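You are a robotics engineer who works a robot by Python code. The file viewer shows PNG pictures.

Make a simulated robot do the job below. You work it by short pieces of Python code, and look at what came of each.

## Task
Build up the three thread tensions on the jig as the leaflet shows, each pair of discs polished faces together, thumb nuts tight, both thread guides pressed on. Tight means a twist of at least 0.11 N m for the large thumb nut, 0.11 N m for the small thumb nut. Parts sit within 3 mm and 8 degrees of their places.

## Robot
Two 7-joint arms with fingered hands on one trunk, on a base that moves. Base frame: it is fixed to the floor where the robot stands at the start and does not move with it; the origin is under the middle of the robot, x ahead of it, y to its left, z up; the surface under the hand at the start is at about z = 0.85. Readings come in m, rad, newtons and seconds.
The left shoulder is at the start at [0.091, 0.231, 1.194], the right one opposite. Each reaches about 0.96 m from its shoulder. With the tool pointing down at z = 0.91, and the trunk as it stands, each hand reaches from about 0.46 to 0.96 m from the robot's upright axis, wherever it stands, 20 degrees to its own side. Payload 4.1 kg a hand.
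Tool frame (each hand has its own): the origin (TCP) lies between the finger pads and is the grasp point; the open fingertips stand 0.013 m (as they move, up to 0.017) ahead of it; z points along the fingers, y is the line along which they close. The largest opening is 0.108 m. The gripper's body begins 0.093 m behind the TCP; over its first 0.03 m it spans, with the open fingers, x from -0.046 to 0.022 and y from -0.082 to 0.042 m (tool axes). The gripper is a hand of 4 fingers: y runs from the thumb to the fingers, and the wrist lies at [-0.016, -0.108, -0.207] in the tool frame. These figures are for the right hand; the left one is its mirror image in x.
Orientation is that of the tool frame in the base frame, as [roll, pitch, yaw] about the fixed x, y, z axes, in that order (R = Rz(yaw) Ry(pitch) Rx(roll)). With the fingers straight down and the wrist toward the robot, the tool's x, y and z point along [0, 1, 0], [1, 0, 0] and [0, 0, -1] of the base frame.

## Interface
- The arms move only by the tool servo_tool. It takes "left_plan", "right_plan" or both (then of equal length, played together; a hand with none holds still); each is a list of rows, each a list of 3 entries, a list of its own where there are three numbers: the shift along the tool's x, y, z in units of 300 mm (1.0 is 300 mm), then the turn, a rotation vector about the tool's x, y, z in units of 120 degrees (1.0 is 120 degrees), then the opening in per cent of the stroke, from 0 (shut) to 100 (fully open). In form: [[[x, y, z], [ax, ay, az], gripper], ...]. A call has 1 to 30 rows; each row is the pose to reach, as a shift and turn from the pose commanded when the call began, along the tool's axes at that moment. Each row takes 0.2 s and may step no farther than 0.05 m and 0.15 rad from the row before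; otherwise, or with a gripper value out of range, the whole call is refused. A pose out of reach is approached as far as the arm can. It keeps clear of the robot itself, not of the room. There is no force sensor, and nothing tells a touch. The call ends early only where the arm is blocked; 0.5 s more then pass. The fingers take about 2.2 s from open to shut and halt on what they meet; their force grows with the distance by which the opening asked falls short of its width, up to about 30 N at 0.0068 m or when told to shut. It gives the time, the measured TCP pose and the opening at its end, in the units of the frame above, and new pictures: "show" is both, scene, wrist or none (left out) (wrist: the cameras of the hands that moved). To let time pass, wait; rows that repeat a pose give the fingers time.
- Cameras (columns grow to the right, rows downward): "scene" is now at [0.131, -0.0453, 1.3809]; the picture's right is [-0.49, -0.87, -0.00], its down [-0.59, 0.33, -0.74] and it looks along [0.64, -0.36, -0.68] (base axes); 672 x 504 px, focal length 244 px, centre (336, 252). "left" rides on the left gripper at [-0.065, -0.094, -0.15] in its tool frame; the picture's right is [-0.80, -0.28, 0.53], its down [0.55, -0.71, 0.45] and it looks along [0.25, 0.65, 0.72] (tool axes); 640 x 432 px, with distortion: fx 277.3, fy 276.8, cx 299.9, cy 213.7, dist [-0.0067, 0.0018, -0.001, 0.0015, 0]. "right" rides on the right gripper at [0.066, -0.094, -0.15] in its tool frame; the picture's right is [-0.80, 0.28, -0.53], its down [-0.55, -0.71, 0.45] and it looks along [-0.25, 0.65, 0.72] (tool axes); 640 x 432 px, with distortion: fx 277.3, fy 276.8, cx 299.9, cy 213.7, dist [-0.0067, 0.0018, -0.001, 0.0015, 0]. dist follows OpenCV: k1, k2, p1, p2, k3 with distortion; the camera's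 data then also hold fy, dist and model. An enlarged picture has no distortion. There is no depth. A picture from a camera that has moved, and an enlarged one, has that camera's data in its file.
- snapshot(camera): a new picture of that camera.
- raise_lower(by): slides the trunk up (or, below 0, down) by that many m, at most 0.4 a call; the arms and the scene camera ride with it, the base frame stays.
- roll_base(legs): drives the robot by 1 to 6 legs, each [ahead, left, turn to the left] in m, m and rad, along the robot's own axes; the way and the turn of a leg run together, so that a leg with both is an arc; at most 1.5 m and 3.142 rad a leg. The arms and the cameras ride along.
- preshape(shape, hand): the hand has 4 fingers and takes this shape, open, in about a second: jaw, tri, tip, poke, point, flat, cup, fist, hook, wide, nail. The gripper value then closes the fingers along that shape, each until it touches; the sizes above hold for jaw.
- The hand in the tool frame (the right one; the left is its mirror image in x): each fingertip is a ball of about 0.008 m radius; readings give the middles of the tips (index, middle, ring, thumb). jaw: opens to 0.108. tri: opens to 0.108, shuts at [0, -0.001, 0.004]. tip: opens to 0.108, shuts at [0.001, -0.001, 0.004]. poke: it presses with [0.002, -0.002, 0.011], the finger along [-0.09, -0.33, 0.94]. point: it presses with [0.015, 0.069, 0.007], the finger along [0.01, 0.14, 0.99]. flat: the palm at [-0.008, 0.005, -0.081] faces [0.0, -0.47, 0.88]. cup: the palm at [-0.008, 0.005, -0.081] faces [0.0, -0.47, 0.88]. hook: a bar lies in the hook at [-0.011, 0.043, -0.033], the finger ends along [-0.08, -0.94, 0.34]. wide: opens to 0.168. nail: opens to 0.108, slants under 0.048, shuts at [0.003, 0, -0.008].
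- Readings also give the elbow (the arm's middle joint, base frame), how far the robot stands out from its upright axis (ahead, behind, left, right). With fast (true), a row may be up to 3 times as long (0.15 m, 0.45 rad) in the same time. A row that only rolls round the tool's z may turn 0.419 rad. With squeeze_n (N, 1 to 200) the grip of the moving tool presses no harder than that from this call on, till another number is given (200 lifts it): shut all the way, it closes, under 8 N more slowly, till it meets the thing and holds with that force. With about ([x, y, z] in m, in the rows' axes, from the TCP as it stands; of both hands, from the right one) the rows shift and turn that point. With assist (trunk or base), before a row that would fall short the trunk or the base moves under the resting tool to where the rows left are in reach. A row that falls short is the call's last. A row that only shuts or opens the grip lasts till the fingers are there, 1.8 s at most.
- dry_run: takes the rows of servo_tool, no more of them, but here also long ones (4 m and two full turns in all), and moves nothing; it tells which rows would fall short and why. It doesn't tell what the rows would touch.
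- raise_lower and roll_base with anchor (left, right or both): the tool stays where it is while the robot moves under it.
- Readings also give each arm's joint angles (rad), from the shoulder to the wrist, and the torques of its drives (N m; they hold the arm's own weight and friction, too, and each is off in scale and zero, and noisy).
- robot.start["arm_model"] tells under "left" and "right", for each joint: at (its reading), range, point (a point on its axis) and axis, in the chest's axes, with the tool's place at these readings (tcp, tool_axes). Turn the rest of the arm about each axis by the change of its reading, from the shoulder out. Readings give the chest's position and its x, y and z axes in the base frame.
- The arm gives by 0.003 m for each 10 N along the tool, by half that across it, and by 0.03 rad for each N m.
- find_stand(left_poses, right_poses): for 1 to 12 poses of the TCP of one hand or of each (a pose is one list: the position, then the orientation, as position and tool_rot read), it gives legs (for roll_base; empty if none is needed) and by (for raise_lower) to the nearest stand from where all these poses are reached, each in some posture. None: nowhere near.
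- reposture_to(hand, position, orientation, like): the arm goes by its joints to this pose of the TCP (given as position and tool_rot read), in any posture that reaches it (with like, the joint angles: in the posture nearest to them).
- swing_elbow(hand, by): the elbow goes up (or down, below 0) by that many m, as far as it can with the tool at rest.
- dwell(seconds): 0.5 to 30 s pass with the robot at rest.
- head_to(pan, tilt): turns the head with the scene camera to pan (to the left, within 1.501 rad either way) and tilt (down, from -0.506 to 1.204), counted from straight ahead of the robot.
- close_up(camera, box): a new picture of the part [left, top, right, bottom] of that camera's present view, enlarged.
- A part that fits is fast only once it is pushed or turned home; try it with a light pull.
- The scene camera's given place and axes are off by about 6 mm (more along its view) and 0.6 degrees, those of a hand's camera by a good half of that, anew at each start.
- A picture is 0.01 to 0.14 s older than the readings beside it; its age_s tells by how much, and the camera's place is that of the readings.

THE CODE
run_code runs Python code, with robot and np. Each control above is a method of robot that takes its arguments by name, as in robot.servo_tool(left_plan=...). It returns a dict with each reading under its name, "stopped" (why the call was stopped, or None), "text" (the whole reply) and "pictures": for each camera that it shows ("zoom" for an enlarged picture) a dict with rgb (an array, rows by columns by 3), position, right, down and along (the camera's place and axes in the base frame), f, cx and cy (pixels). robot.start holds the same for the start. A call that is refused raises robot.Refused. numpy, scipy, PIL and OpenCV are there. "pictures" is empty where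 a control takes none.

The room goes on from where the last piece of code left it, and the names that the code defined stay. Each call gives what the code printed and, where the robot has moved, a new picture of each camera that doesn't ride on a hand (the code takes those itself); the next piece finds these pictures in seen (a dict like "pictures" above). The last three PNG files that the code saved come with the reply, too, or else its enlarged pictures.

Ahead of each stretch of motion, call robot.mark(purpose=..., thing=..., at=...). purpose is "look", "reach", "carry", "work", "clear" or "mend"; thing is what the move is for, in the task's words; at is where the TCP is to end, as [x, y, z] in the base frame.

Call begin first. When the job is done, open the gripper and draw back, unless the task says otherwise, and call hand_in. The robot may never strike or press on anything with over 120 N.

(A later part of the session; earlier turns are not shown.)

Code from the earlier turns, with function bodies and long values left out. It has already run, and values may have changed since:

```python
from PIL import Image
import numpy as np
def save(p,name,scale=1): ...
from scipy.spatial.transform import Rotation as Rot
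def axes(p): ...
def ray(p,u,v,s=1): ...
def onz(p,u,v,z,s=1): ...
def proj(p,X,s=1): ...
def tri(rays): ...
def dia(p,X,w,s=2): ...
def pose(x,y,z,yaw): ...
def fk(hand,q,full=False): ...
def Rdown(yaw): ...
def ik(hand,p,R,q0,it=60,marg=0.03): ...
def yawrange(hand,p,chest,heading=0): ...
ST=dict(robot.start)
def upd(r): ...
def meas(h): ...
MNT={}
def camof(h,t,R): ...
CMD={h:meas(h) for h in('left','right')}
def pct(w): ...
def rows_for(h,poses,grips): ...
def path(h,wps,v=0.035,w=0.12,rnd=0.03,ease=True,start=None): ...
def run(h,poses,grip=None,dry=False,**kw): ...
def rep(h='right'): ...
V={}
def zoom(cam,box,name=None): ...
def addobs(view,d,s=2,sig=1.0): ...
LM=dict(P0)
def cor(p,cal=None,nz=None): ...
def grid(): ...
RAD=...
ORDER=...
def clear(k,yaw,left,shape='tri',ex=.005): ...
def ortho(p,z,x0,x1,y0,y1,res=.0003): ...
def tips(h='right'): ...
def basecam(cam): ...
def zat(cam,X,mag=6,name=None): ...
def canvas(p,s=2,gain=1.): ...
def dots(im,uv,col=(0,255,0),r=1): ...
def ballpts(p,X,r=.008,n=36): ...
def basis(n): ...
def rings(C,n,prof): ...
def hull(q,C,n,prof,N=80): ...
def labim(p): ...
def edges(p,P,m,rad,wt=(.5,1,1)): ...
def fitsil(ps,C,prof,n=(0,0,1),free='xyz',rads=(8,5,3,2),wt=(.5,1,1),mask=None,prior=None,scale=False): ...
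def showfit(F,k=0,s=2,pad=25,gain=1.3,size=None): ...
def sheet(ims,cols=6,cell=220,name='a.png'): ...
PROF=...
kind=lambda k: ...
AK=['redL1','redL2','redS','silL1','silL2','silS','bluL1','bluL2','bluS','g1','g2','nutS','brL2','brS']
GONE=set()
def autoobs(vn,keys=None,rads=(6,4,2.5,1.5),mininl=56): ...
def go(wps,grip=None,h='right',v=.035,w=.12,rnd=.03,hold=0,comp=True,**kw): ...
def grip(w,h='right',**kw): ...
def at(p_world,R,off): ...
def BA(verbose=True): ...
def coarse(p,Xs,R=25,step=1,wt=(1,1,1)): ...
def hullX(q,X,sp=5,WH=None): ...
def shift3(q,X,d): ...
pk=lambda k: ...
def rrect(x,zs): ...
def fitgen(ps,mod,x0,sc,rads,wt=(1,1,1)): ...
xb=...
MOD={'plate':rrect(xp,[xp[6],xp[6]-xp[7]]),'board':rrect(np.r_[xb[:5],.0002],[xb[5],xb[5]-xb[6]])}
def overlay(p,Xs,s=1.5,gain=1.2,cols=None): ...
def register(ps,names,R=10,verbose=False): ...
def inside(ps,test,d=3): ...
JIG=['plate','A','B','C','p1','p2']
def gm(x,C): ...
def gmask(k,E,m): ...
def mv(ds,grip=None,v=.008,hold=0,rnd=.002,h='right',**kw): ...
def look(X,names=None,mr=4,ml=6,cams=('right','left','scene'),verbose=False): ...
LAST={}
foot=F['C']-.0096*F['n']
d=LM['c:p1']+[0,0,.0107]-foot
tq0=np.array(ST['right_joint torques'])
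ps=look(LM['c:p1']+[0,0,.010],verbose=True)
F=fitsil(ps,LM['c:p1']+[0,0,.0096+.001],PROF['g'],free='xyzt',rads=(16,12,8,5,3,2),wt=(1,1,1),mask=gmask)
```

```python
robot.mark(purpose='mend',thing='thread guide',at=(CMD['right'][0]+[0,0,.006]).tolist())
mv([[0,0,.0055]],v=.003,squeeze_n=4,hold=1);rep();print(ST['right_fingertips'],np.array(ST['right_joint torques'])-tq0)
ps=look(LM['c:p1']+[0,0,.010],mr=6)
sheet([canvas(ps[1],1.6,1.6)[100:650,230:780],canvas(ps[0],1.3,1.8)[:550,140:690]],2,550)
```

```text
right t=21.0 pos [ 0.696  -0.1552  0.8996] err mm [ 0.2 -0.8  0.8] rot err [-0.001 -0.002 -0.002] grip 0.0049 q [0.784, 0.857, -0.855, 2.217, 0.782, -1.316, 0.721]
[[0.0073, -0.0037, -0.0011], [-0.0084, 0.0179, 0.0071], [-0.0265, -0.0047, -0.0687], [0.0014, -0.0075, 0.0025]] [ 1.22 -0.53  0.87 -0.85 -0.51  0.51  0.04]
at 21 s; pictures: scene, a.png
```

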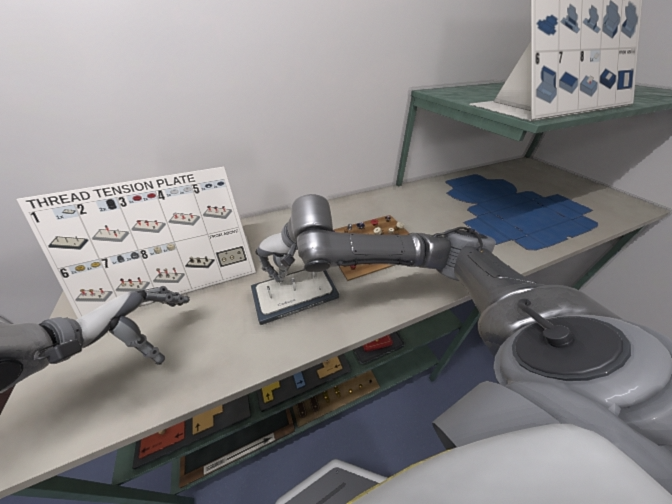

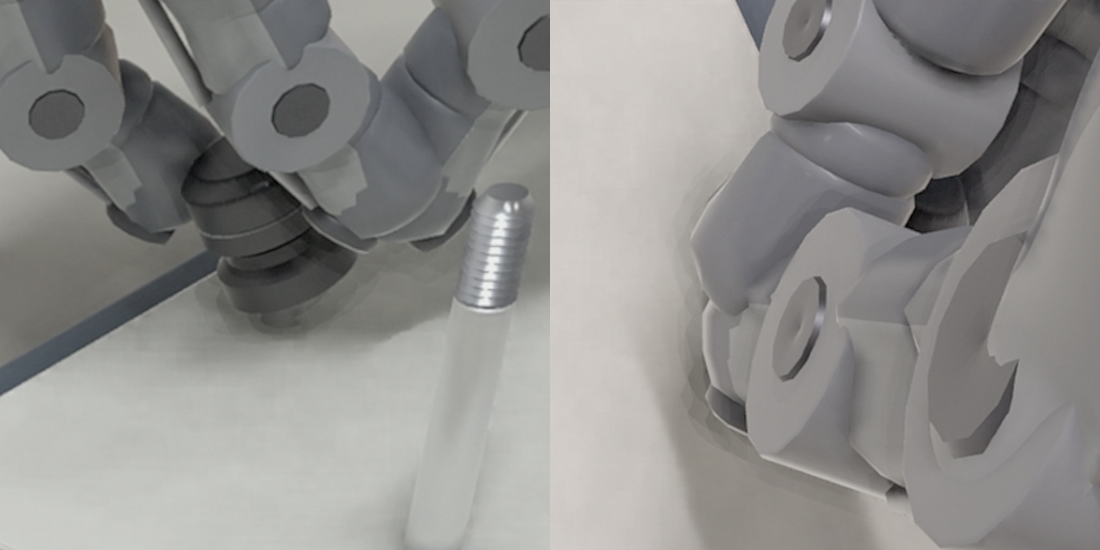

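```python
p=ps[1];q=cor(p);best=None
for az in(20,40,60):
  for tl in(20,30):
    n=np.array([np.sin(np.radians(tl))*np.cos(np.radians(az)),np.sin(np.radians(tl))*np.sin(np.radians(az)),np.cos(np.radians(tl))])
    C=LM['c:p1']+[0,0,.010]+n*.006
    F=fitsil(ps,C,PROF['g'],n=n,free='xyzt',rads=(14,10,6,4,2),wt=(1,1,1),mask=gmask);print(az,tl,F['C']-LM['c:p1'],F['n'],F['inl'])
    if best is None or sum(F['inl'])>sum(best['inl']): best=F
F=best;sheet([showfit(F,i,size=420,gain=1.8,pad=50) for i in range(3)],3,420)
t,R=CMD['right'];print('tool: C',R.T@(F['C']-t),'n',R.T@F['n'],'pin top',R.T@(LM['c:p1']+[0,0,.0107]-t))
```

```text
20 20 [ 0.004  -0.0002  0.0134] [0.3618 0.2298 0.9035] [4, 36, 6]
20 30 [ 0.0041 -0.0003  0.0133] [0.3678 0.2394 0.8986] [1, 37, 7]
40 20 [0.0035 0.0007 0.014 ] [0.3619 0.2277 0.904 ] [3, 38, 6]
40 30 [0.0033 0.0013 0.0143] [0.369  0.2543 0.894 ] [6, 30, 6]
60 20 [0.0032 0.0014 0.0144] [0.367  0.2237 0.9029] [4, 37, 8]
60 30 [0.002  0.0034 0.0159] [0.2362 0.3849 0.8922] [4, 25, 6]
tool: C [-0.0023  0.0057  0.0061] n [-0.0273  0.429  -0.9029] pin top [-0.0016  0.0023  0.0098]
at 21 s; pictures: a.png
```

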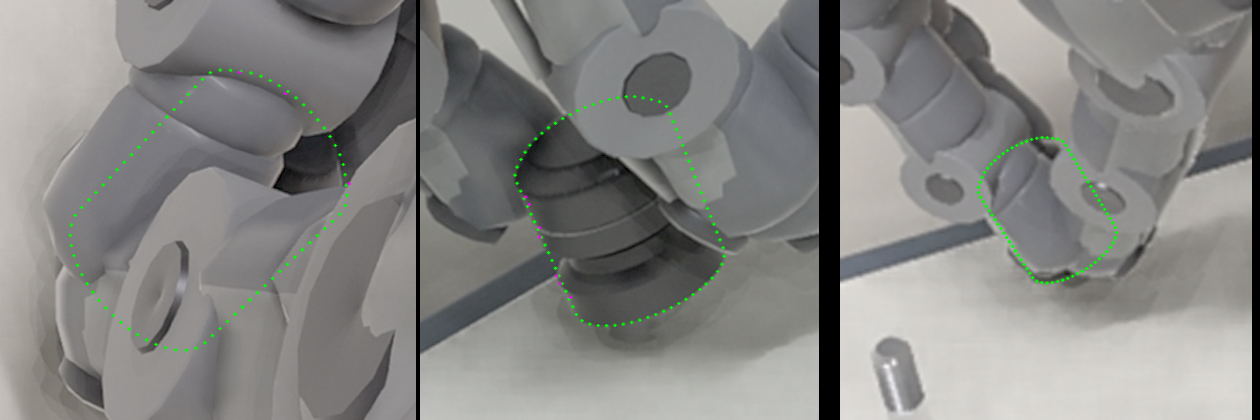

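```python
t,R=CMD['right'];d=R@np.array([.0035,.0015,0])
run('right',[(t+d,R)]*4,pct(.020));rep();print(ST['right_fingertips'])
ps=look(LM['c:p1']+[0,0,.010],mr=6)
sheet([canvas(ps[1],1.6,1.6)[100:650,230:780],canvas(ps[0],1.3,1.8)[:550,140:690]],2,550)
```

```text
right t=22.3 pos [ 0.6957 -0.1486  0.8999] err mm [0.7 2.1 1.1] rot err [-0.001 -0.002 -0.002] grip 0.0202 q [0.789, 0.845, -0.86, 2.217, 0.775, -1.323, 0.73]
[[0.01, 0.0191, 0.0046], [-0.0091, 0.0174, 0.004], [-0.0269, -0.0067, -0.0593], [-0.0008, -0.0184, 0.0031]]
at 22 s; pictures: scene, a.png
```

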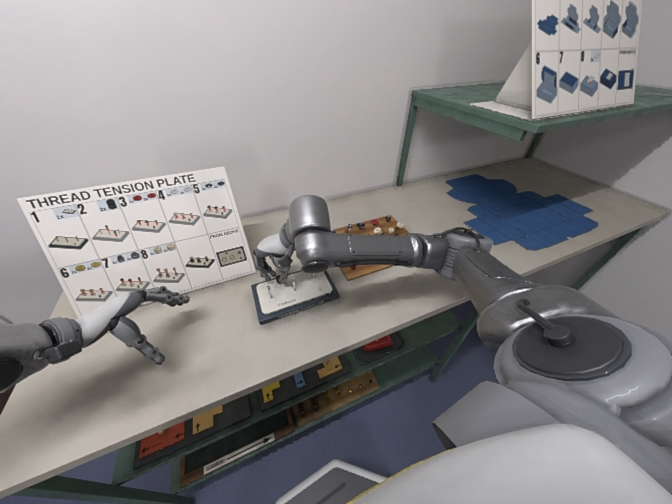

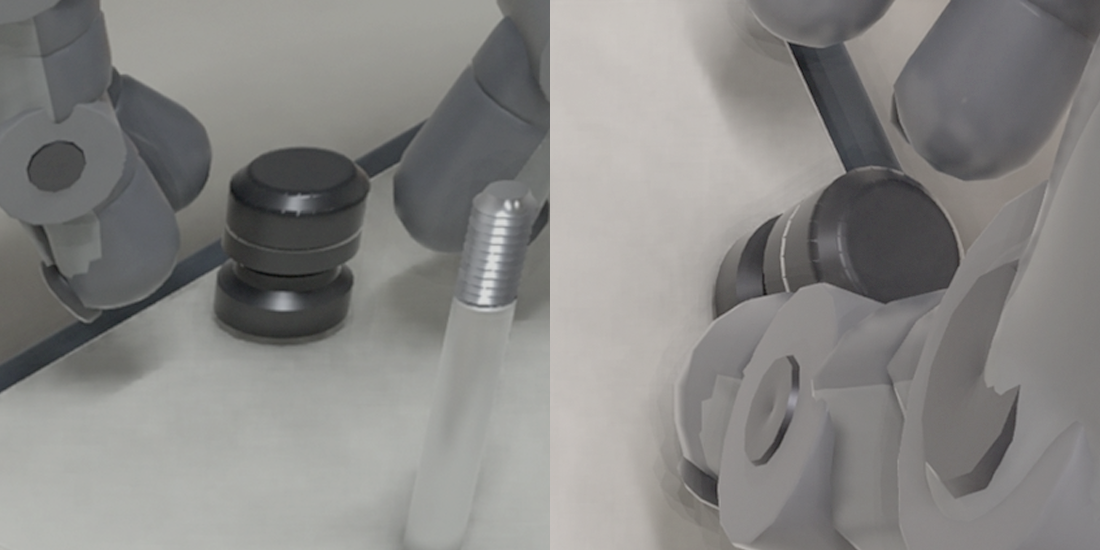

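```python
F=fitsil(ps,LM['c:p1']+[0,0,.0096+.002],PROF['g'],free='xyzt',rads=(16,12,8,5,3,2),wt=(1,1,1),mask=gmask);print(F['C'],F['n'],F['inl'],'foot',F['C']-.0096*F['n']-LM['c:p1'])
sheet([showfit(F,i,size=420,gain=1.8,pad=30) for i in range(3)],3,420)
```

```text
[ 0.6986 -0.1547  0.8889] [-0.0235  0.0041  0.9997] [6, 50, 38] foot [ 0.0003 -0.0003  0.0011]
at 22 s; pictures: a.png
```

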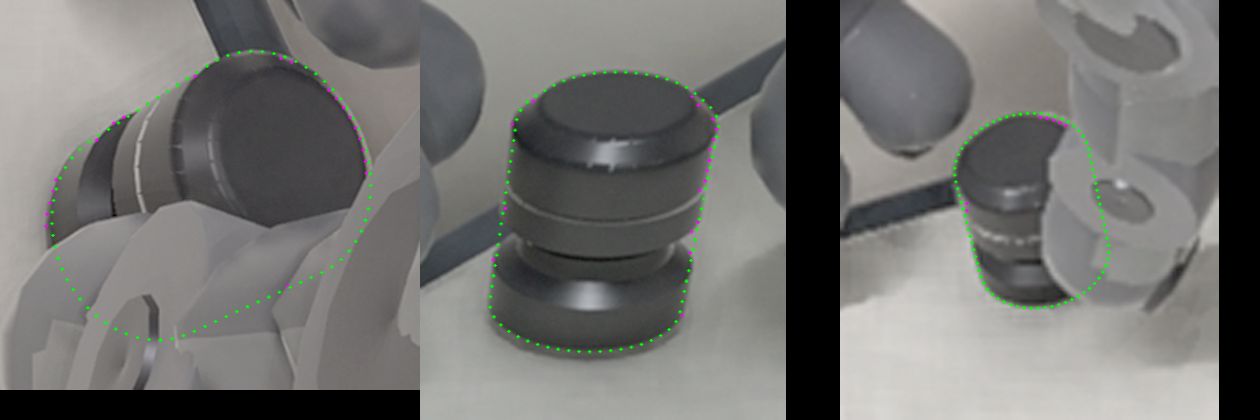

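```python
t,R=CMD['right'];tg_=LM['c:p1']-R@np.array([-.0005,.0015,0]);tg_[2]=.8955
robot.mark(purpose='work',thing='thread guide',at=(tg_-[0,0,.0011]).tolist())
run('right',[(tg_,R)]*2);r=grip(0,squeeze_n=11);rep();print(ST['right_fingertips']);tq0=np.array(ST['right_joint torques'])
mv([[0,0,-.0065]],v=.002);rep();print(ST['right_fingertips'],np.array(ST['right_joint torques'])-tq0)
ps=look(LM['c:p1']+[0,0,.010],mr=4)
F=fitsil(ps,LM['c:p1']+[0,0,.0096+.0005],PROF['g'],free='xyz',rads=(8,5,3,2),wt=(1,1,1),mask=gmask);print(F['C'],F['n'],F['inl'],'foot',F['C']-.0096*F['n']-LM['c:p1'])
sheet([showfit(F,i,size=420,gain=1.8,pad=30) for i in range(3)],3,420)
```

```text
right t=24.2 pos [ 0.6973 -0.1558  0.8965] err mm [ 0.2 -0.9  1. ] rot err [-0.001 -0.002 -0.002] grip 0.007 q [0.777, 0.853, -0.859, 2.211, 0.773, -1.309, 0.717]
[[0.0093, 0.0087, 0.0038], [-0.0099, 0.0119, 0.0045], [-0.0267, -0.0072, -0.0639], [0.0004, -0.0124, 0.0035]]
right t=25.7 pos [ 0.6979 -0.1555  0.8935] err mm [ 0.8 -0.6  4.5] rot err [ 0.    -0.004 -0.002] grip 0.0084 q [0.773, 0.852, -0.862, 2.206, 0.768, -1.302, 0.714]
[[0.0094, 0.0082, 0.0037], [-0.0098, 0.0106, 0.0044], [-0.0265, -0.0038, -0.0711], [0.0004, -0.0124, 0.0035]] [-2.37  0.93 -3.   -1.77  0.35 -0.54 -0.08]
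[ 0.6984 -0.1546  0.8877] [0. 0. 1.] [27, 43, 38] foot [-0.0002 -0.0002 -0.0002]
at 26 s; pictures: scene, a.png
```

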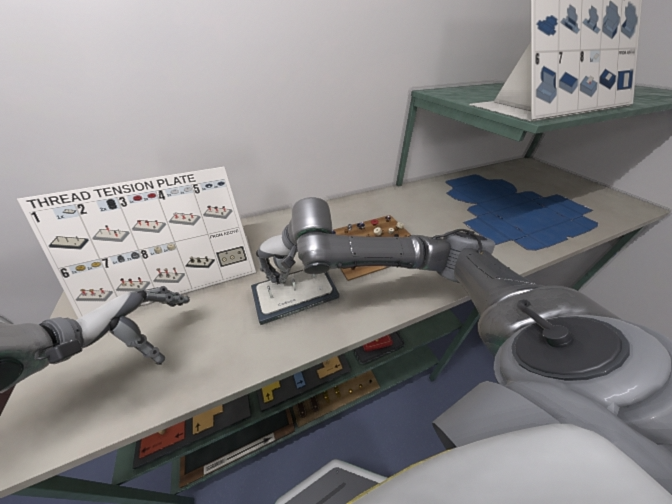

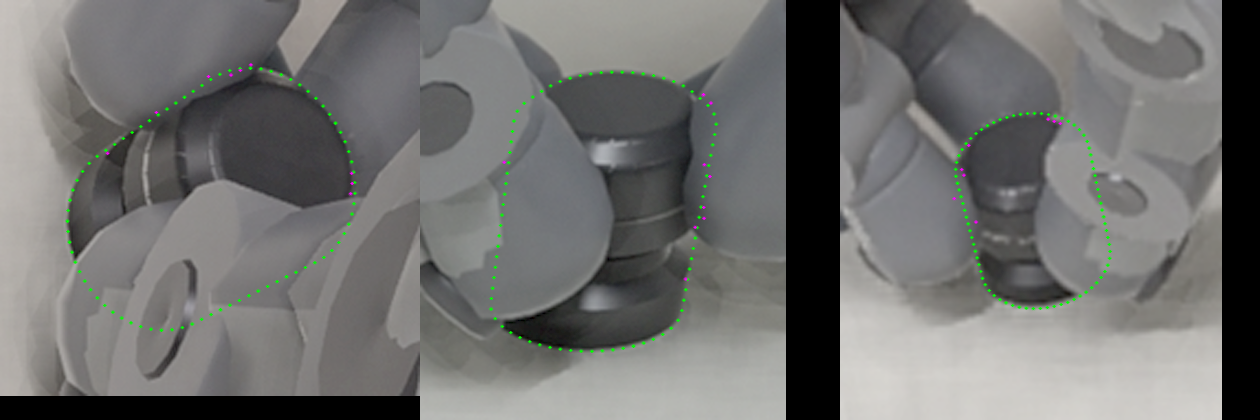

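```python
mv([[0,0,.007]],v=.003,squeeze_n=1.5);rep();print(ST['right_fingertips'],np.array(ST['right_joint torques'])-tq0)
ps=look(LM['c:p1']+[0,0,.010],mr=4)
F=fitsil(ps,LM['c:p1']+[0,0,.0096+.0005],PROF['g'],free='xyz',rads=(14,8,5,3,2),wt=(1,1,1),mask=gmask);print(F['C'],F['n'],F['inl'],'foot',F['C']-.0096*F['n']-LM['c:p1'])
sheet([showfit(F,i,size=420,gain=1.8,pad=30) for i in range(3)],3,420)
```

```text
right t=27.8 pos [ 0.6971 -0.1542  0.8977] err mm [0.  0.7 1.7] rot err [-0.001 -0.002 -0.002] grip 0.0061 q [0.778, 0.853, -0.857, 2.213, 0.775, -1.312, 0.719]
[[0.009, 0.0101, 0.0046], [-0.0089, 0.0122, 0.0047], [-0.0271, -0.0074, -0.0631], [0.0, -0.0147, 0.0041]] [ 0.37  0.57  1.18  0.82 -0.23  0.09  0.01]
[ 0.6985 -0.1546  0.8876] [0. 0. 1.] [25, 42, 35] foot [-0.0001 -0.0001 -0.0003]
at 28 s; pictures: scene, a.png
```

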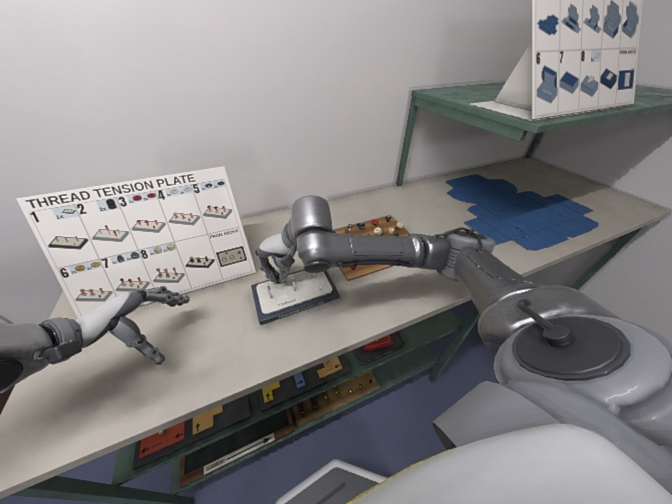

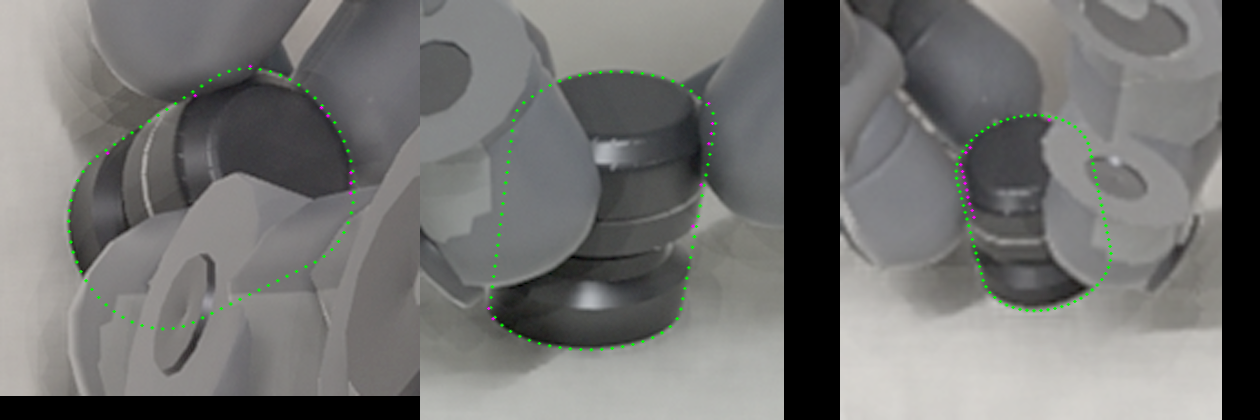

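```python
mv([[0,0,.002]],v=.002);rep();print(ST['right_fingertips'])
ps=look(LM['c:p1']+[0,0,.010],mr=4)
F=fitsil(ps,LM['c:p1']+[0,0,.0096+.0005],PROF['g'],free='xyz',rads=(14,8,5,3,2),wt=(1,1,1),mask=gmask);print(F['C'],F['n'],F['inl'],'foot',F['C']-.0096*F['n']-LM['c:p1'])
sheet([showfit(F,i,size=420,gain=1.8,pad=30) for i in range(3)],3,420)
RAD['g1']=RAD['g2']=.0077
for k in RAD:
    if 'c:'+k in LM: LM[k][:2]=LM['c:'+k][:2]
PEG,M,e=grid()
for y in range(-25,45,5): print(y,round(clear('g2',np.radians(y),ORDER[1:],ex=.004)*1e3,1),end='; ')
```

```text
right t=28.7 pos [ 0.6987 -0.1548  0.8987] err mm [1.6 0.1 0.7] rot err [-0.001 -0.002 -0.002] grip 0.0087 q [0.782, 0.853, -0.855, 2.213, 0.78, -1.314, 0.719]
[[0.0081, 0.0097, 0.0045], [-0.0093, 0.0129, 0.0046], [-0.0271, -0.0074, -0.0631], [-0.0003, -0.0139, 0.0037]]
[ 0.6985 -0.1546  0.8876] [0. 0. 1.] [27, 45, 34] foot [-0.0001 -0.0002 -0.0002]
-25 1.3; -20 2.3; -15 3.4; -10 4.6; -5 3.3; 0 2.2; 5 1.2; 10 0.5; 15 0.1; 20 -0.1; 25 0.1; 30 0.6; 35 1.3; 40 1.7;
at 29 s; pictures: scene, a.png
```

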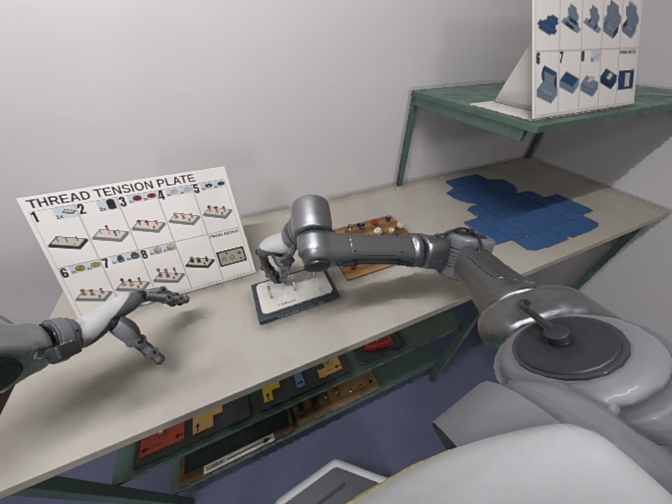

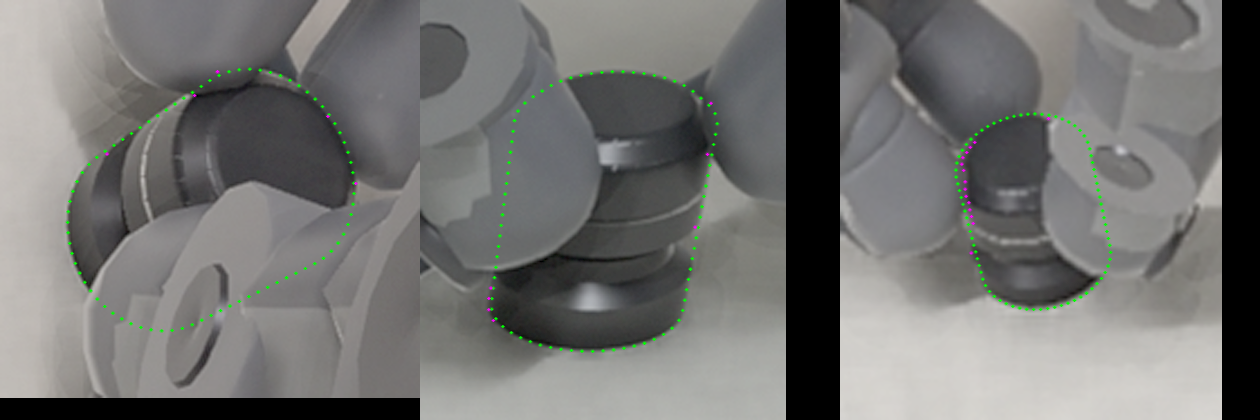

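```python
ms=[(p['tool'][1].T@(p['position']-p['tool'][0]),p['tool'][1].T@axes(p)) for p in {p['stamp']:p for p in list(V.values())+[LAST['right']] if p['cam']=='right' and 'tool' in p}.values()]
print(np.array([m[0] for m in ms]),Rot.from_matrix([m[1] for m in ms]).as_rotvec())
MP=np.array([.066,-.094,-.15]);MR=Rot.from_matrix([m[1] for m in ms]+[MNT['right'][1]]).mean().as_matrix()
LOG=[]
def truetool(p,log=True):
    q=cor(p,cal=np.zeros(6));R=axes(q)@MR.T;t=q['position']-R@MP
    e=(t-CMD['right'][0]);er=Rot.from_matrix(R@CMD['right'][1].T).as_rotvec()
    if log: LOG.append((t,R,CMD['right'],meas('right')));print('true tool',t,'-cmd mm',(e*1e3).round(1),'-meas',((t-meas('right')[0])*1e3).round(1),'rot',(er*1e3).round(1))
    return t,R
truetool(ps[0])
def mkboard():
    for k in AK: MOD[k]=rings(LM['c:'+k],(0,0,1),PROF[kind(k)])
    for ij,p in PEG.items(): MOD['peg%d%d'%ij]=rings(np.r_[p,xb[5]],(0,0,1),[(0,.0062),(.0102,.0062)])
mkboard();GONE.add('g1')
BRD=lambda:['board']+[k for k in AK if k not in GONE and k[:2] in('re','si','bl')]
def travel(tg,Rt,g,zc=.958,lead=0,rnd=.03,Rmid=None,**kw):
    t,R=CMD['right'];tg=np.array(tg);wps=[(np.r_[t[:2],zc+.015],R),(np.r_[tg[:2],zc+.015],Rt),(tg,Rt)]
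    pl=[(t,R)]*lead+path('right',wps,rnd=rnd)
    if isinstance(g,tuple):
        n=len(pl);g=[pct(g[0])]*(lead+3)+[pct(g[1])]*(n-lead-3)
    elif g is not None: g=pct(g)
    return run('right',pl,g,**kw)
c=LM['c:g2'];Rg=Rdown(np.radians(-10));tg_=at(np.r_[c[:2],.905],Rg,[0,.001,0])
robot.mark(purpose='clear',thing='thread guide',at=(CMD['right'][0]+[0,0,.06]).tolist())
grip(.024,squeeze_n=11)
robot.mark(purpose='reach',thing='second thread guide',at=[tg_[0],tg_[1],.876])
travel(tg_,Rg,.024);rep()
ps=look(c,BRD(),mr=3,verbose=True);t,R=truetool(ps[0])
F=fitsil(ps,c,PROF['g'],free='xy',rads=(6,4,2),wt=(1,1,1),mask=gmask);print(F['C'],F['inl'],'in tool',R.T@(F['C']-t),ST['right_fingertips'])
Image.fromarray(overlay(LAST['right'],[MOD[k] for k in BRD()+['g2']])).save('a.png')
```

```text
[[ 0.0646 -0.093  -0.1511]
 [ 0.0642 -0.094  -0.151 ]
 [ 0.0654 -0.0936 -0.1507]
 [ 0.0653 -0.094  -0.1498]
 [ 0.066  -0.0934 -0.1512]] [[-0.5976  0.8431  2.4661]
 [-0.5918  0.8413  2.4665]
 [-0.6005  0.8411  2.4654]
 [-0.6004  0.8382  2.4699]
 [-0.5955  0.8405  2.4686]]
true tool [ 0.6976 -0.1553  0.9006] -cmd mm [ 0.6 -0.5  2.6] -meas [-1.1 -0.5  1.9] rot [ 0.3 -0.6 -2.3]
right t=35.0 pos [ 0.708  -0.565   0.9065] err mm [ 1.9 -0.4  1.5] rot err [ 0.002 -0.001 -0.   ] grip 0.0232 q [0.274, 1.422, -0.396, 1.965, 0.925, -1.028, 0.853]
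reg ('right', 35.0) [ 0.1 -0.4 -0.3  0.5 -0.4  0.4] 350 267
reg ('left', 35.0) [ 1.1 -2.9 -0.4  1.8 -0.5  1.1] 630 468
reg ('scene', 35.0) [ 0.  0.  0.  0. -0.  0.] 371 260
true tool [ 0.7079 -0.5645  0.9072] -cmd mm [1.8 0.1 2.2] -meas [-0.1  0.5  0.7] rot [ 3.6 -0.1 -0.6]
[ 0.7071 -0.5647  0.8689] [47, 22, 60] in tool [-0.0004 -0.0007  0.0383] [[0.0104, 0.02, 0.0051], [-0.0091, 0.0199, 0.0052], [-0.0264, -0.0071, -0.0591], [-0.0009, -0.0214, 0.0029]]
at 35 s; pictures: scene, a.png
```

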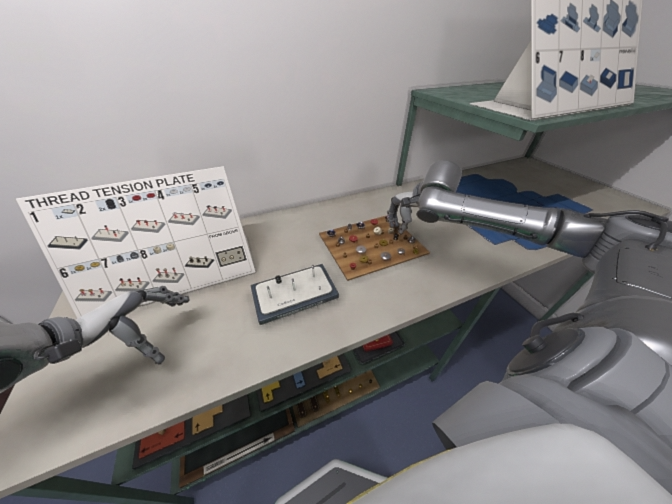

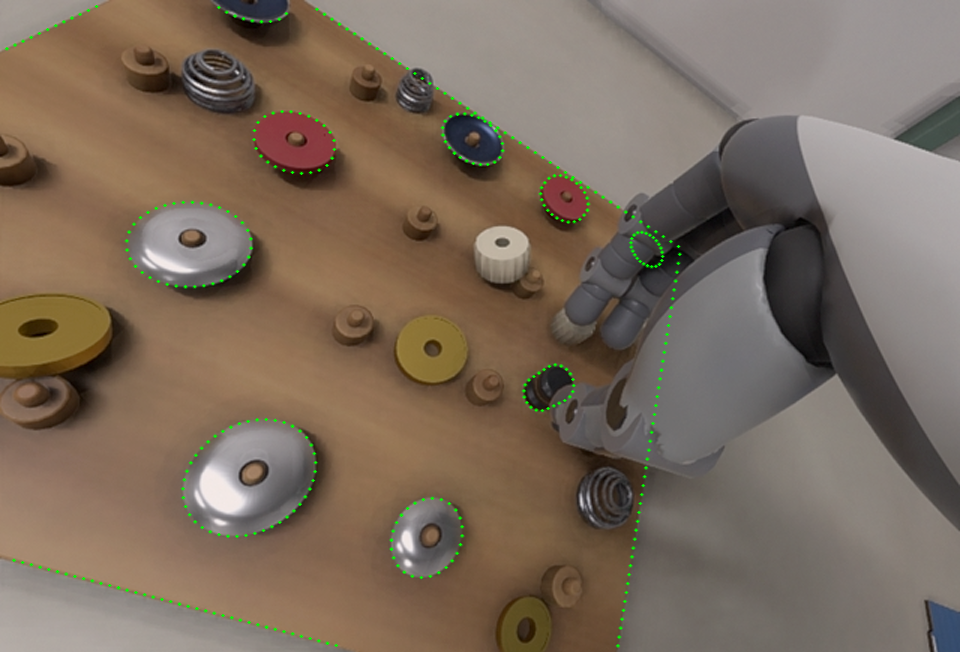

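```python
MP=np.array([.0656,-.0937,-.1505]);t,R=truetool(ps[0],False)
def descend(C,off,t,R,v=.015,clearz=.012,**kw):
    d=C-R@np.array(off)-t;mv([[d[0],d[1],min(0,d[2]+clearz)],d],v=v,rnd=.006,**kw);return d
d=descend(F['C'],[.0003,.001,.007],t,R);print(d)
grip(0,squeeze_n=9);rep();print(ST['right_fingertips'])
pa=zat('right',c,6);Ft=ST['right_fingertips']
assert ST['right_grip_width']>.004 and Ft[0][1]>.007 and Ft[1][1]>.007
GONE.add('g2');OFF=np.array([.0003,.001,.007])
Rp=Rdown(np.radians(35));hov=at(LM['c:p2']+[0,0,.0107+.0096+.007],Rp,OFF)-[.0008,0,.0015]
robot.mark(purpose='carry',thing='second thread guide',at=(hov-[0,0,.017]).tolist())
travel(hov,Rp,None,zc=.955);rep();print(ST['right_fingertips'])
MOD['gp1']=rings(LM['c:p1']+[0,0,.0094],(0,0,1),PROF['g']);JIG=['plate','A','B','C','gp1']
ps=look(LM['c:p2']+[0,0,.018],verbose=True);t,R=truetool(ps[0])
F=fitsil(ps,t+R@OFF,PROF['g'],free='xyzt',rads=(14,8,5,3,2),wt=(1,1,1),mask=gmask);print(F['C'],F['n'],F['inl'],'foot',F['C']-.0096*F['n']-LM['c:p2'],R.T@(F['C']-t))
sheet([showfit(F,i,size=420,gain=1.8,pad=40) for i in range(3)],3,420)
```

```text
[-0.0016 -0.0008 -0.0308]
right t=37.4 pos [ 0.7044 -0.5663  0.8754] err mm [-0.1 -0.9  1.2] rot err [ 0.001 -0.001 -0.   ] grip 0.0112 q [0.237, 1.382, -0.415, 1.943, 0.864, -0.991, 0.857]
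[[0.0103, 0.0112, 0.0038], [-0.0084, 0.0108, 0.0042], [-0.0272, -0.0072, -0.0614], [-0.0004, -0.0141, 0.0032]]
right t=41.1 pos [ 0.62   -0.2403  0.9118] err mm [-0.4  0.7  0.8] rot err [-0.002 -0.002 -0.002] grip 0.0096 q [0.559, 1.122, -0.691, 2.471, 0.852, -1.257, 0.7]
[[0.0085, 0.0117, 0.0044], [-0.0097, 0.01, 0.0035], [-0.0266, -0.0047, -0.0706], [0.0, -0.013, 0.0027]]
reg ('right', 41.1) [-0.3 -0.5 -0.3  0.4  0.2 -0.5] 269 247
reg ('left', 41.1) [ 0.6  0.2 -0.  -0.8 -0.4 -1.6] 578 474
reg ('scene', 41.1) [-0.  0. -0.  0.  0.  0.] 235 206
true tool [ 0.6203 -0.2398  0.9108] -cmd mm [-0.1  1.3 -0.2] -meas [ 0.3  0.5 -1. ] rot [-2.4 -0.3 -0.9]
[ 0.6199 -0.2386  0.905 ] [-0.0074  0.047   0.9989] [20, 30, 47] foot [-0.0019  0.0012  0.0172] [0.0012 0.0004 0.0058]
at 41 s; pictures: scene, a.png
```

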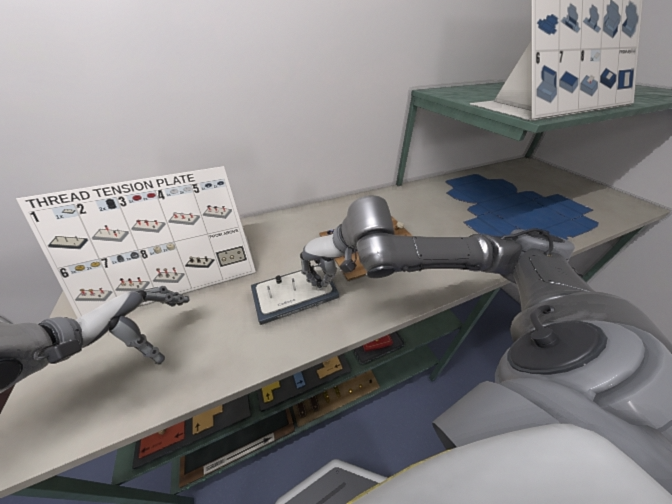

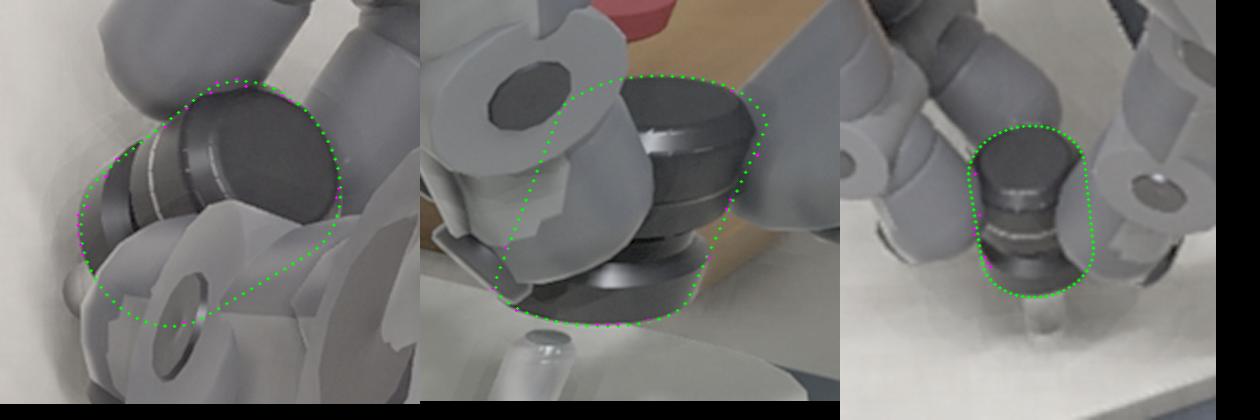

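```python
foot=F['C']-.0096*F['n'];d=LM['c:p2']-foot;d[:2]-=.3*.0096*F['n'][:2]
mv([[d[0],d[1],d[2]+.0107+.003],[d[0],d[1],d[2]+.002]],v=.004);rep();print(ST['right_fingertips']);tq0=np.array(ST['right_joint torques'])
ps=look(LM['c:p2']+[0,0,.012]);t,R=truetool(ps[0])
F=fitsil(ps,t+R@[.001,.0004,.0058],PROF['g'],free='xyzt',rads=(10,5,3,2),wt=(1,1,1),mask=gmask);print(F['C'],F['n'],F['inl'],'foot',F['C']-.0096*F['n']-LM['c:p2'],R.T@(F['C']-t))
sheet([showfit(F,i,size=330,gain=1.8,pad=40) for i in range(3)],3,330)
```

```text
right t=43.5 pos [ 0.6218 -0.242   0.8965] err mm [-0.6  0.4  0.6] rot err [-0.002 -0.002 -0.002] grip 0.0101 q [0.538, 1.11, -0.705, 2.447, 0.822, -1.234, 0.682]
[[0.0099, 0.0093, 0.0045], [-0.0097, 0.01, 0.0035], [-0.0266, -0.0047, -0.0706], [0.0005, -0.0144, 0.0024]]
true tool [ 0.6237 -0.2416  0.8969] -cmd mm [1.3 0.8 1.1] -meas [1.9 0.4 0.4] rot [-1.5 -0.1  0.8]
[ 0.6226 -0.2402  0.8914] [0.0283 0.0218 0.9994] [19, 22, 44] foot [ 0.0004 -0.0002  0.0036] [ 0.0018 -0.0002  0.0055]
at 44 s; pictures: scene, a.png
```

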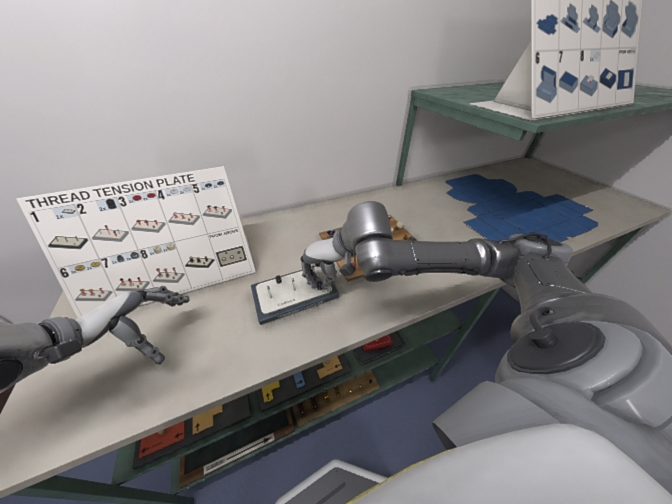

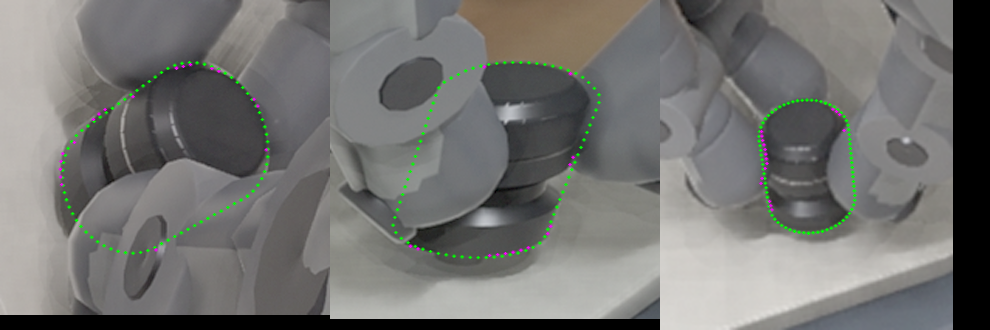

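```python
robot.mark(purpose='work',thing='second thread guide',at=(t-[0,0,.0036]).tolist())
mv([[-.0007,0,-.003],[-.0007,0,-.009]],v=.002,squeeze_n=11);rep();print(ST['right_fingertips'],np.array(ST['right_joint torques'])-tq0)
ps=look(LM['c:p2']+[0,0,.010]);t,R=truetool(ps[0])
F=fitsil(ps,LM['c:p2']+[0,0,.0096+.0003],PROF['g'],free='xyz',rads=(10,5,3,2),wt=(1,1,1),mask=gmask);print(F['C'],F['n'],F['inl'],'foot',F['C']-.0096*F['n']-LM['c:p2'],R.T@(F['C']-t))
sheet([showfit(F,i,size=330,gain=1.8,pad=30) for i in range(3)],3,330)
```

```text
right t=45.2 pos [ 0.6214 -0.241   0.8916] err mm [-0.3  1.4  4.7] rot err [ 0.002 -0.004  0.001] grip 0.008 q [0.524, 1.107, -0.71, 2.442, 0.805, -1.225, 0.677]
[[0.0082, 0.0104, 0.0036], [-0.009, 0.009, 0.0027], [-0.0266, -0.0047, -0.0706], [0.0005, -0.0119, 0.0027]] [-3.24  0.16 -4.53 -1.47  0.76 -0.75 -0.12]
true tool [ 0.6226 -0.2416  0.8918] -cmd mm [0.9 0.8 4.9] -meas [ 1.2 -0.6  0.2] rot [ 0.2 -4.9  0.9]
[ 0.6219 -0.2405  0.8876] [0. 0. 1.] [5, 41, 34] foot [ 0.     -0.0003 -0.0002] [0.0013 0.     0.0042]
at 45 s; pictures: scene, a.png
```

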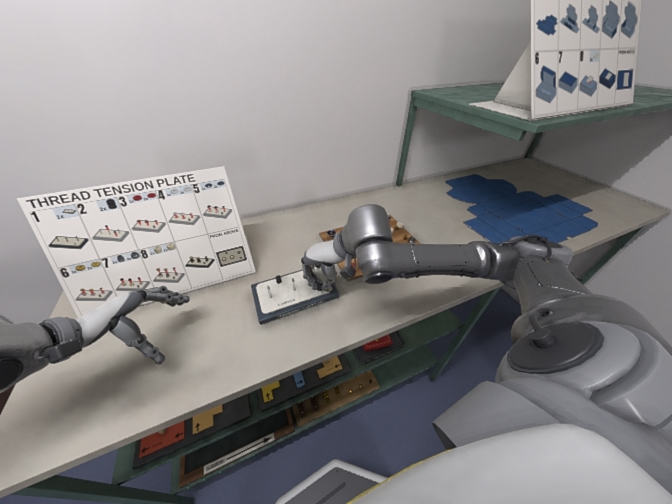

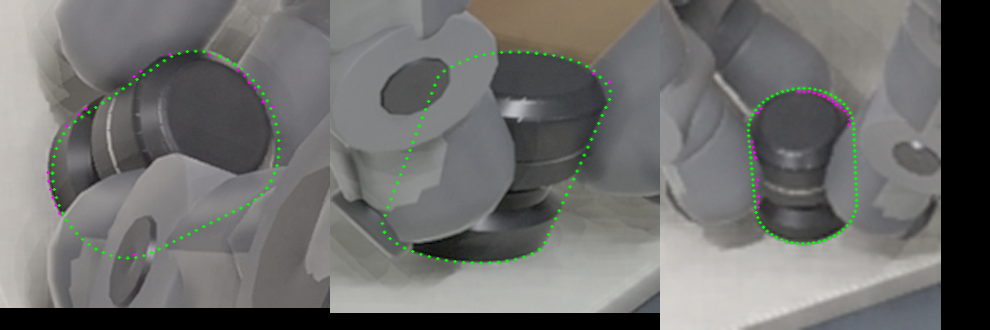

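```python
mv([[0,0,.009]],v=.003,squeeze_n=1.5);rep();print(ST['right_fingertips'])
ps=look(LM['c:p2']+[0,0,.010]);t,R=truetool(ps[0])
F=fitsil(ps,LM['c:p2']+[0,0,.0096+.0003],PROF['g'],free='xyz',rads=(14,8,5,3,2),wt=(1,1,1),mask=gmask);print(F['C'],F['n'],F['inl'],'foot',F['C']-.0096*F['n']-LM['c:p2'],R.T@(F['C']-t))
sheet([showfit(F,i,size=330,gain=1.8,pad=30) for i in range(3)],3,330)
```

```text
right t=46.7 pos [ 0.6225 -0.241   0.8958] err mm [ 0.8  1.4 -0.1] rot err [-0.    -0.001 -0.002] grip 0.0065 q [0.534, 1.108, -0.707, 2.45, 0.815, -1.236, 0.684]
[[0.0091, 0.0111, 0.0052], [-0.0088, 0.0097, 0.0028], [-0.0277, -0.0069, -0.0642], [-0.0001, -0.0152, 0.004]]
true tool [ 0.6224 -0.241   0.8956] -cmd mm [ 0.7  1.4 -0.3] -meas [-0.1  0.  -0.2] rot [-2.4 -0.8 -2. ]
[ 0.6218 -0.2402  0.8877] [0. 0. 1.] [17, 43, 38] foot [-0.0001  0.     -0.0001] [ 0.0009 -0.      0.0079]
at 47 s; pictures: scene, a.png
```

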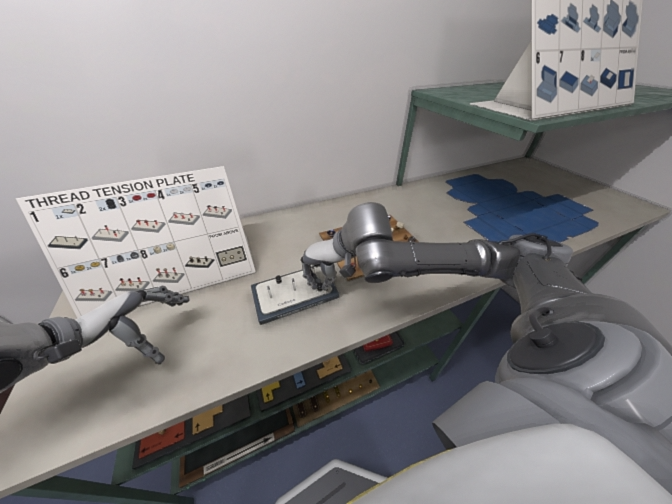

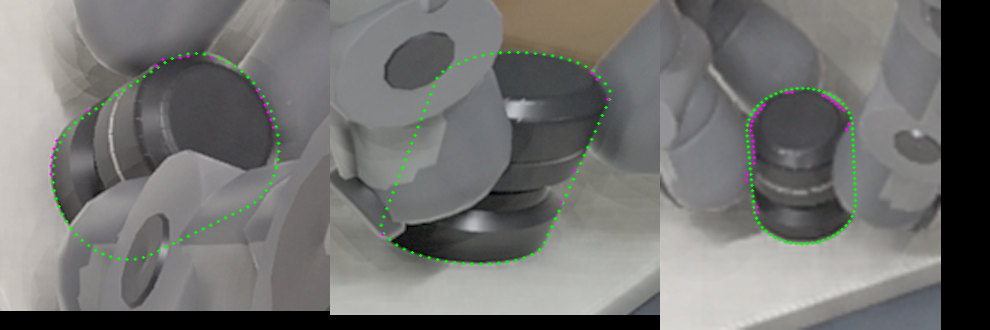

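```python
MOD['gp2']=rings(LM['c:p2']+[0,0,.0094],(0,0,1),PROF['g']);JIG=['plate','A','B','C','gp1','gp2']
TEST={'re':lambda c:(c[:,1]>14)&(c[:,1]>c[:,2]*.9),'br':lambda c:(c[:,2]>14)&(c[:,2]>2.2*c[:,1]),'nu':lambda c:(c[:,0]>30)&(c[:,2]>1.5)&(c[:,1]<6)}
def fingermask(ps,t,R,grow=0.):
    T=np.array(ST['right_fingertips']);caps=[]
    for i in(0,1,3):
        if T[i][2]<-.03: continue
        s=-1 if i==3 else 1
        for f in np.linspace(0,1,7):
            d=np.array([-.002,-.015,-.025]) if i==3 else np.array([0,.008,-.026])
            caps.append((t+R@(T[i]+[0,0,-.0012]+f*d),.0072+f*.0025+grow))
        for f in np.linspace(0,1,6):
            d0=np.array([-.002,-.015,-.025]) if i==3 else np.array([0,.008,-.026]);d=np.array([-.006,-.012,-.035]) if i==3 else np.array([0,.012,-.03])
            caps.append((t+R@(T[i]+d0+f*d),(.0105+f*.004 if i==3 else .0095)+grow))
    Cc=np.array([c for c,_ in caps]);rr=np.array([r for _,r in caps])
    def mk(k,E,m,C=None):
        q=cor(ps[k]);D=np.c_[(E[:,0]-q['cx'])/q['f'],(E[:,1]-q['cy'])/q['f'],np.ones(len(E))]@axes(q).T;D/=np.linalg.norm(D,axis=1,keepdims=True)
        w=Cc-q['position'];al=D@w.T;dist=np.sqrt(np.maximum((w**2).sum(1)[None]-al**2,0))
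        front=np.linalg.norm(w,axis=1)<np.linalg.norm(t+R@[0,0,.003]-q['position'])+.004
        return ~((dist<rr)&front).any(1)
    return mk
def pmask(k,ps,t,R):
    fm=fingermask(ps,t,R,.0003)
    if k[:2] in TEST:
        im=inside(ps,TEST[k[:2]]);return lambda i,E,m:im(i,E,m)&fm(i,E,m)
    return fm
BIAS=np.array([.001,.0003,.0012])
def to_part(k,yaw,gopen,off=(0,0,0),hz=.033,C=None,Rg=None,g0=None):
    global ps,t,R,F
    C=LM['c:'+k] if C is None else C;Rg=Rdown(np.radians(yaw)) if Rg is None else Rg
    tg=at(C,Rg,off)-BIAS
    robot.mark(purpose='reach',thing=NAME[kind(k)],at=tg.tolist())
    travel(tg-Rg[:,2]*hz,Rg,gopen if g0 is None else (g0,gopen));rep()
    ps=look(C,BRD(),mr=3);t,R=truetool(ps[0])
    F=fitsil(ps,C,PROF[kind(k)],free='xy',rads=(6,4,2),wt=(.6,1,1),mask=pmask(k,ps,t,R));print(k,F['C'],(F['C']-C)*1e3,F['inl'],'in tool',R.T@(F['C']-t),ST['right_fingertips'])
NAME=dict(redL='large felt washer',redS='small felt washer',silL='large lower tension disc',silS='small lower tension disc',bluL='large upper tension disc',bluS='small upper tension disc',brL='large brass washer',brS='small brass washer',sprL='large spring',sprS='small spring',nutL='large thumb nut',nutS='small thumb nut')
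robot.mark(purpose='clear',thing='second thread guide',at=(CMD['right'][0]+[0,0,.06]).tolist())
grip(.024,squeeze_n=5)
to_part('redL1',-25,.037,(0,0,.003),g0=.024)
Image.fromarray(overlay(ps[0],[MOD['redL1']],1.2)).save('a.png')
```

```text
right t=51.6 pos [ 0.7651 -0.4325  0.9078] err mm [ 0.6 -0.   0.9] rot err [-0.    -0.001 -0.   ] grip 0.0337 q [0.634, 1.114, -0.665, 1.993, 0.644, -1.487, 1.283]
true tool [ 0.7643 -0.4326  0.9067] -cmd mm [-0.2 -0.1 -0.1] -meas [-0.8 -0.1 -1.1] rot [-0.8 -1.9  1.1]
redL1 [ 0.7653 -0.4322  0.8721] [-0.2211 -0.0199  0.    ] [36, 74, 56] in tool [0.0008 0.0006 0.0347] [[0.0104, 0.0261, 0.0036], [-0.0091, 0.0258, 0.0035], [-0.0266, -0.0065, -0.0599], [-0.0016, -0.0262, 0.0034]]
at 52 s; pictures: scene, a.png
```

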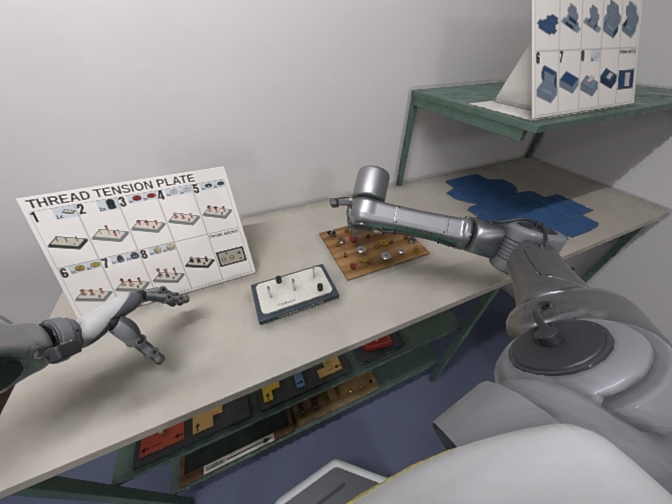

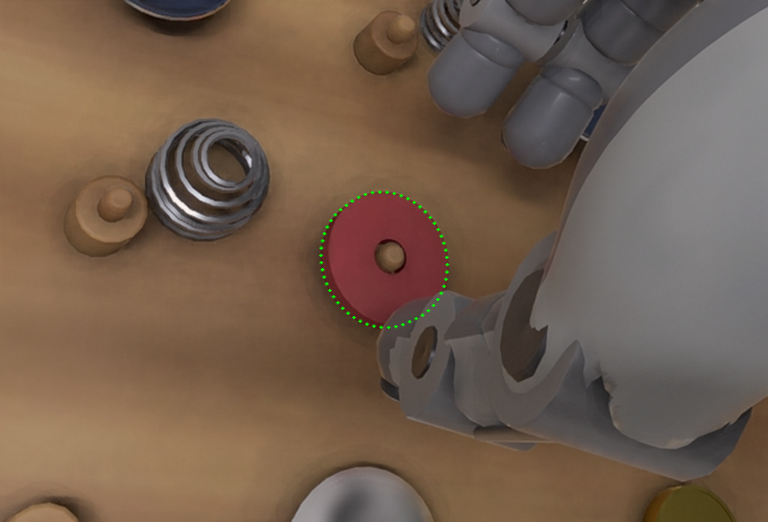

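```python
def fitheld(k,X,n=(0,0,1),names=None,show=True,rads=(14,8,5,3,2),free='xyzt',mr=4,size=330):
    global ps,t,R,F
    ps=look(X if not callable(X) else CMD['right'][0],names,mr=mr);t,R=truetool(ps[0])
    if callable(X): X=X(t,R)
    F=fitsil(ps,X,PROF[kind(k)],n=n,free=free,rads=rads,wt=(.8,1,1),mask=pmask(k,ps,t,R))
    print(k,'C',F['C'],'n',F['n'],F['inl'],'in tool',R.T@(F['C']-t),'tips',ST['right_fingertips'])
    if show: sheet([showfit(F,i,size=size,gain=1.5,pad=30) for i in range(len(ps))],3,size)
d=descend(F['C'],[0,.001,.003],t,R)
grip(0,squeeze_n=4);rep()
fitheld('redL1',LM['c:redL1'],names=BRD())
```

```text
right t=53.8 pos [ 0.7652 -0.4316  0.876 ] err mm [0.6 0.1 0.8] rot err [-0.001 -0.002 -0.   ] grip 0.0196 q [0.595, 1.084, -0.688, 1.963, 0.585, -1.442, 1.288]
true tool [ 0.7647 -0.4322  0.8756] -cmd mm [ 0.1 -0.6  0.4] -meas [-0.5 -0.6 -0.4] rot [-0.7 -2.2  3.7]
redL1 C [ 0.7664 -0.4327  0.8722] n [ 0.032  -0.0206  0.9993] [32, 38, 19] in tool [0.0002 0.0017 0.0035] tips [[0.0084, 0.0174, 0.0051], [-0.0089, 0.0199, 0.0053], [-0.0267, -0.0073, -0.0614], [-0.0012, -0.0181, 0.0028]]
at 54 s; pictures: scene, a.png
```

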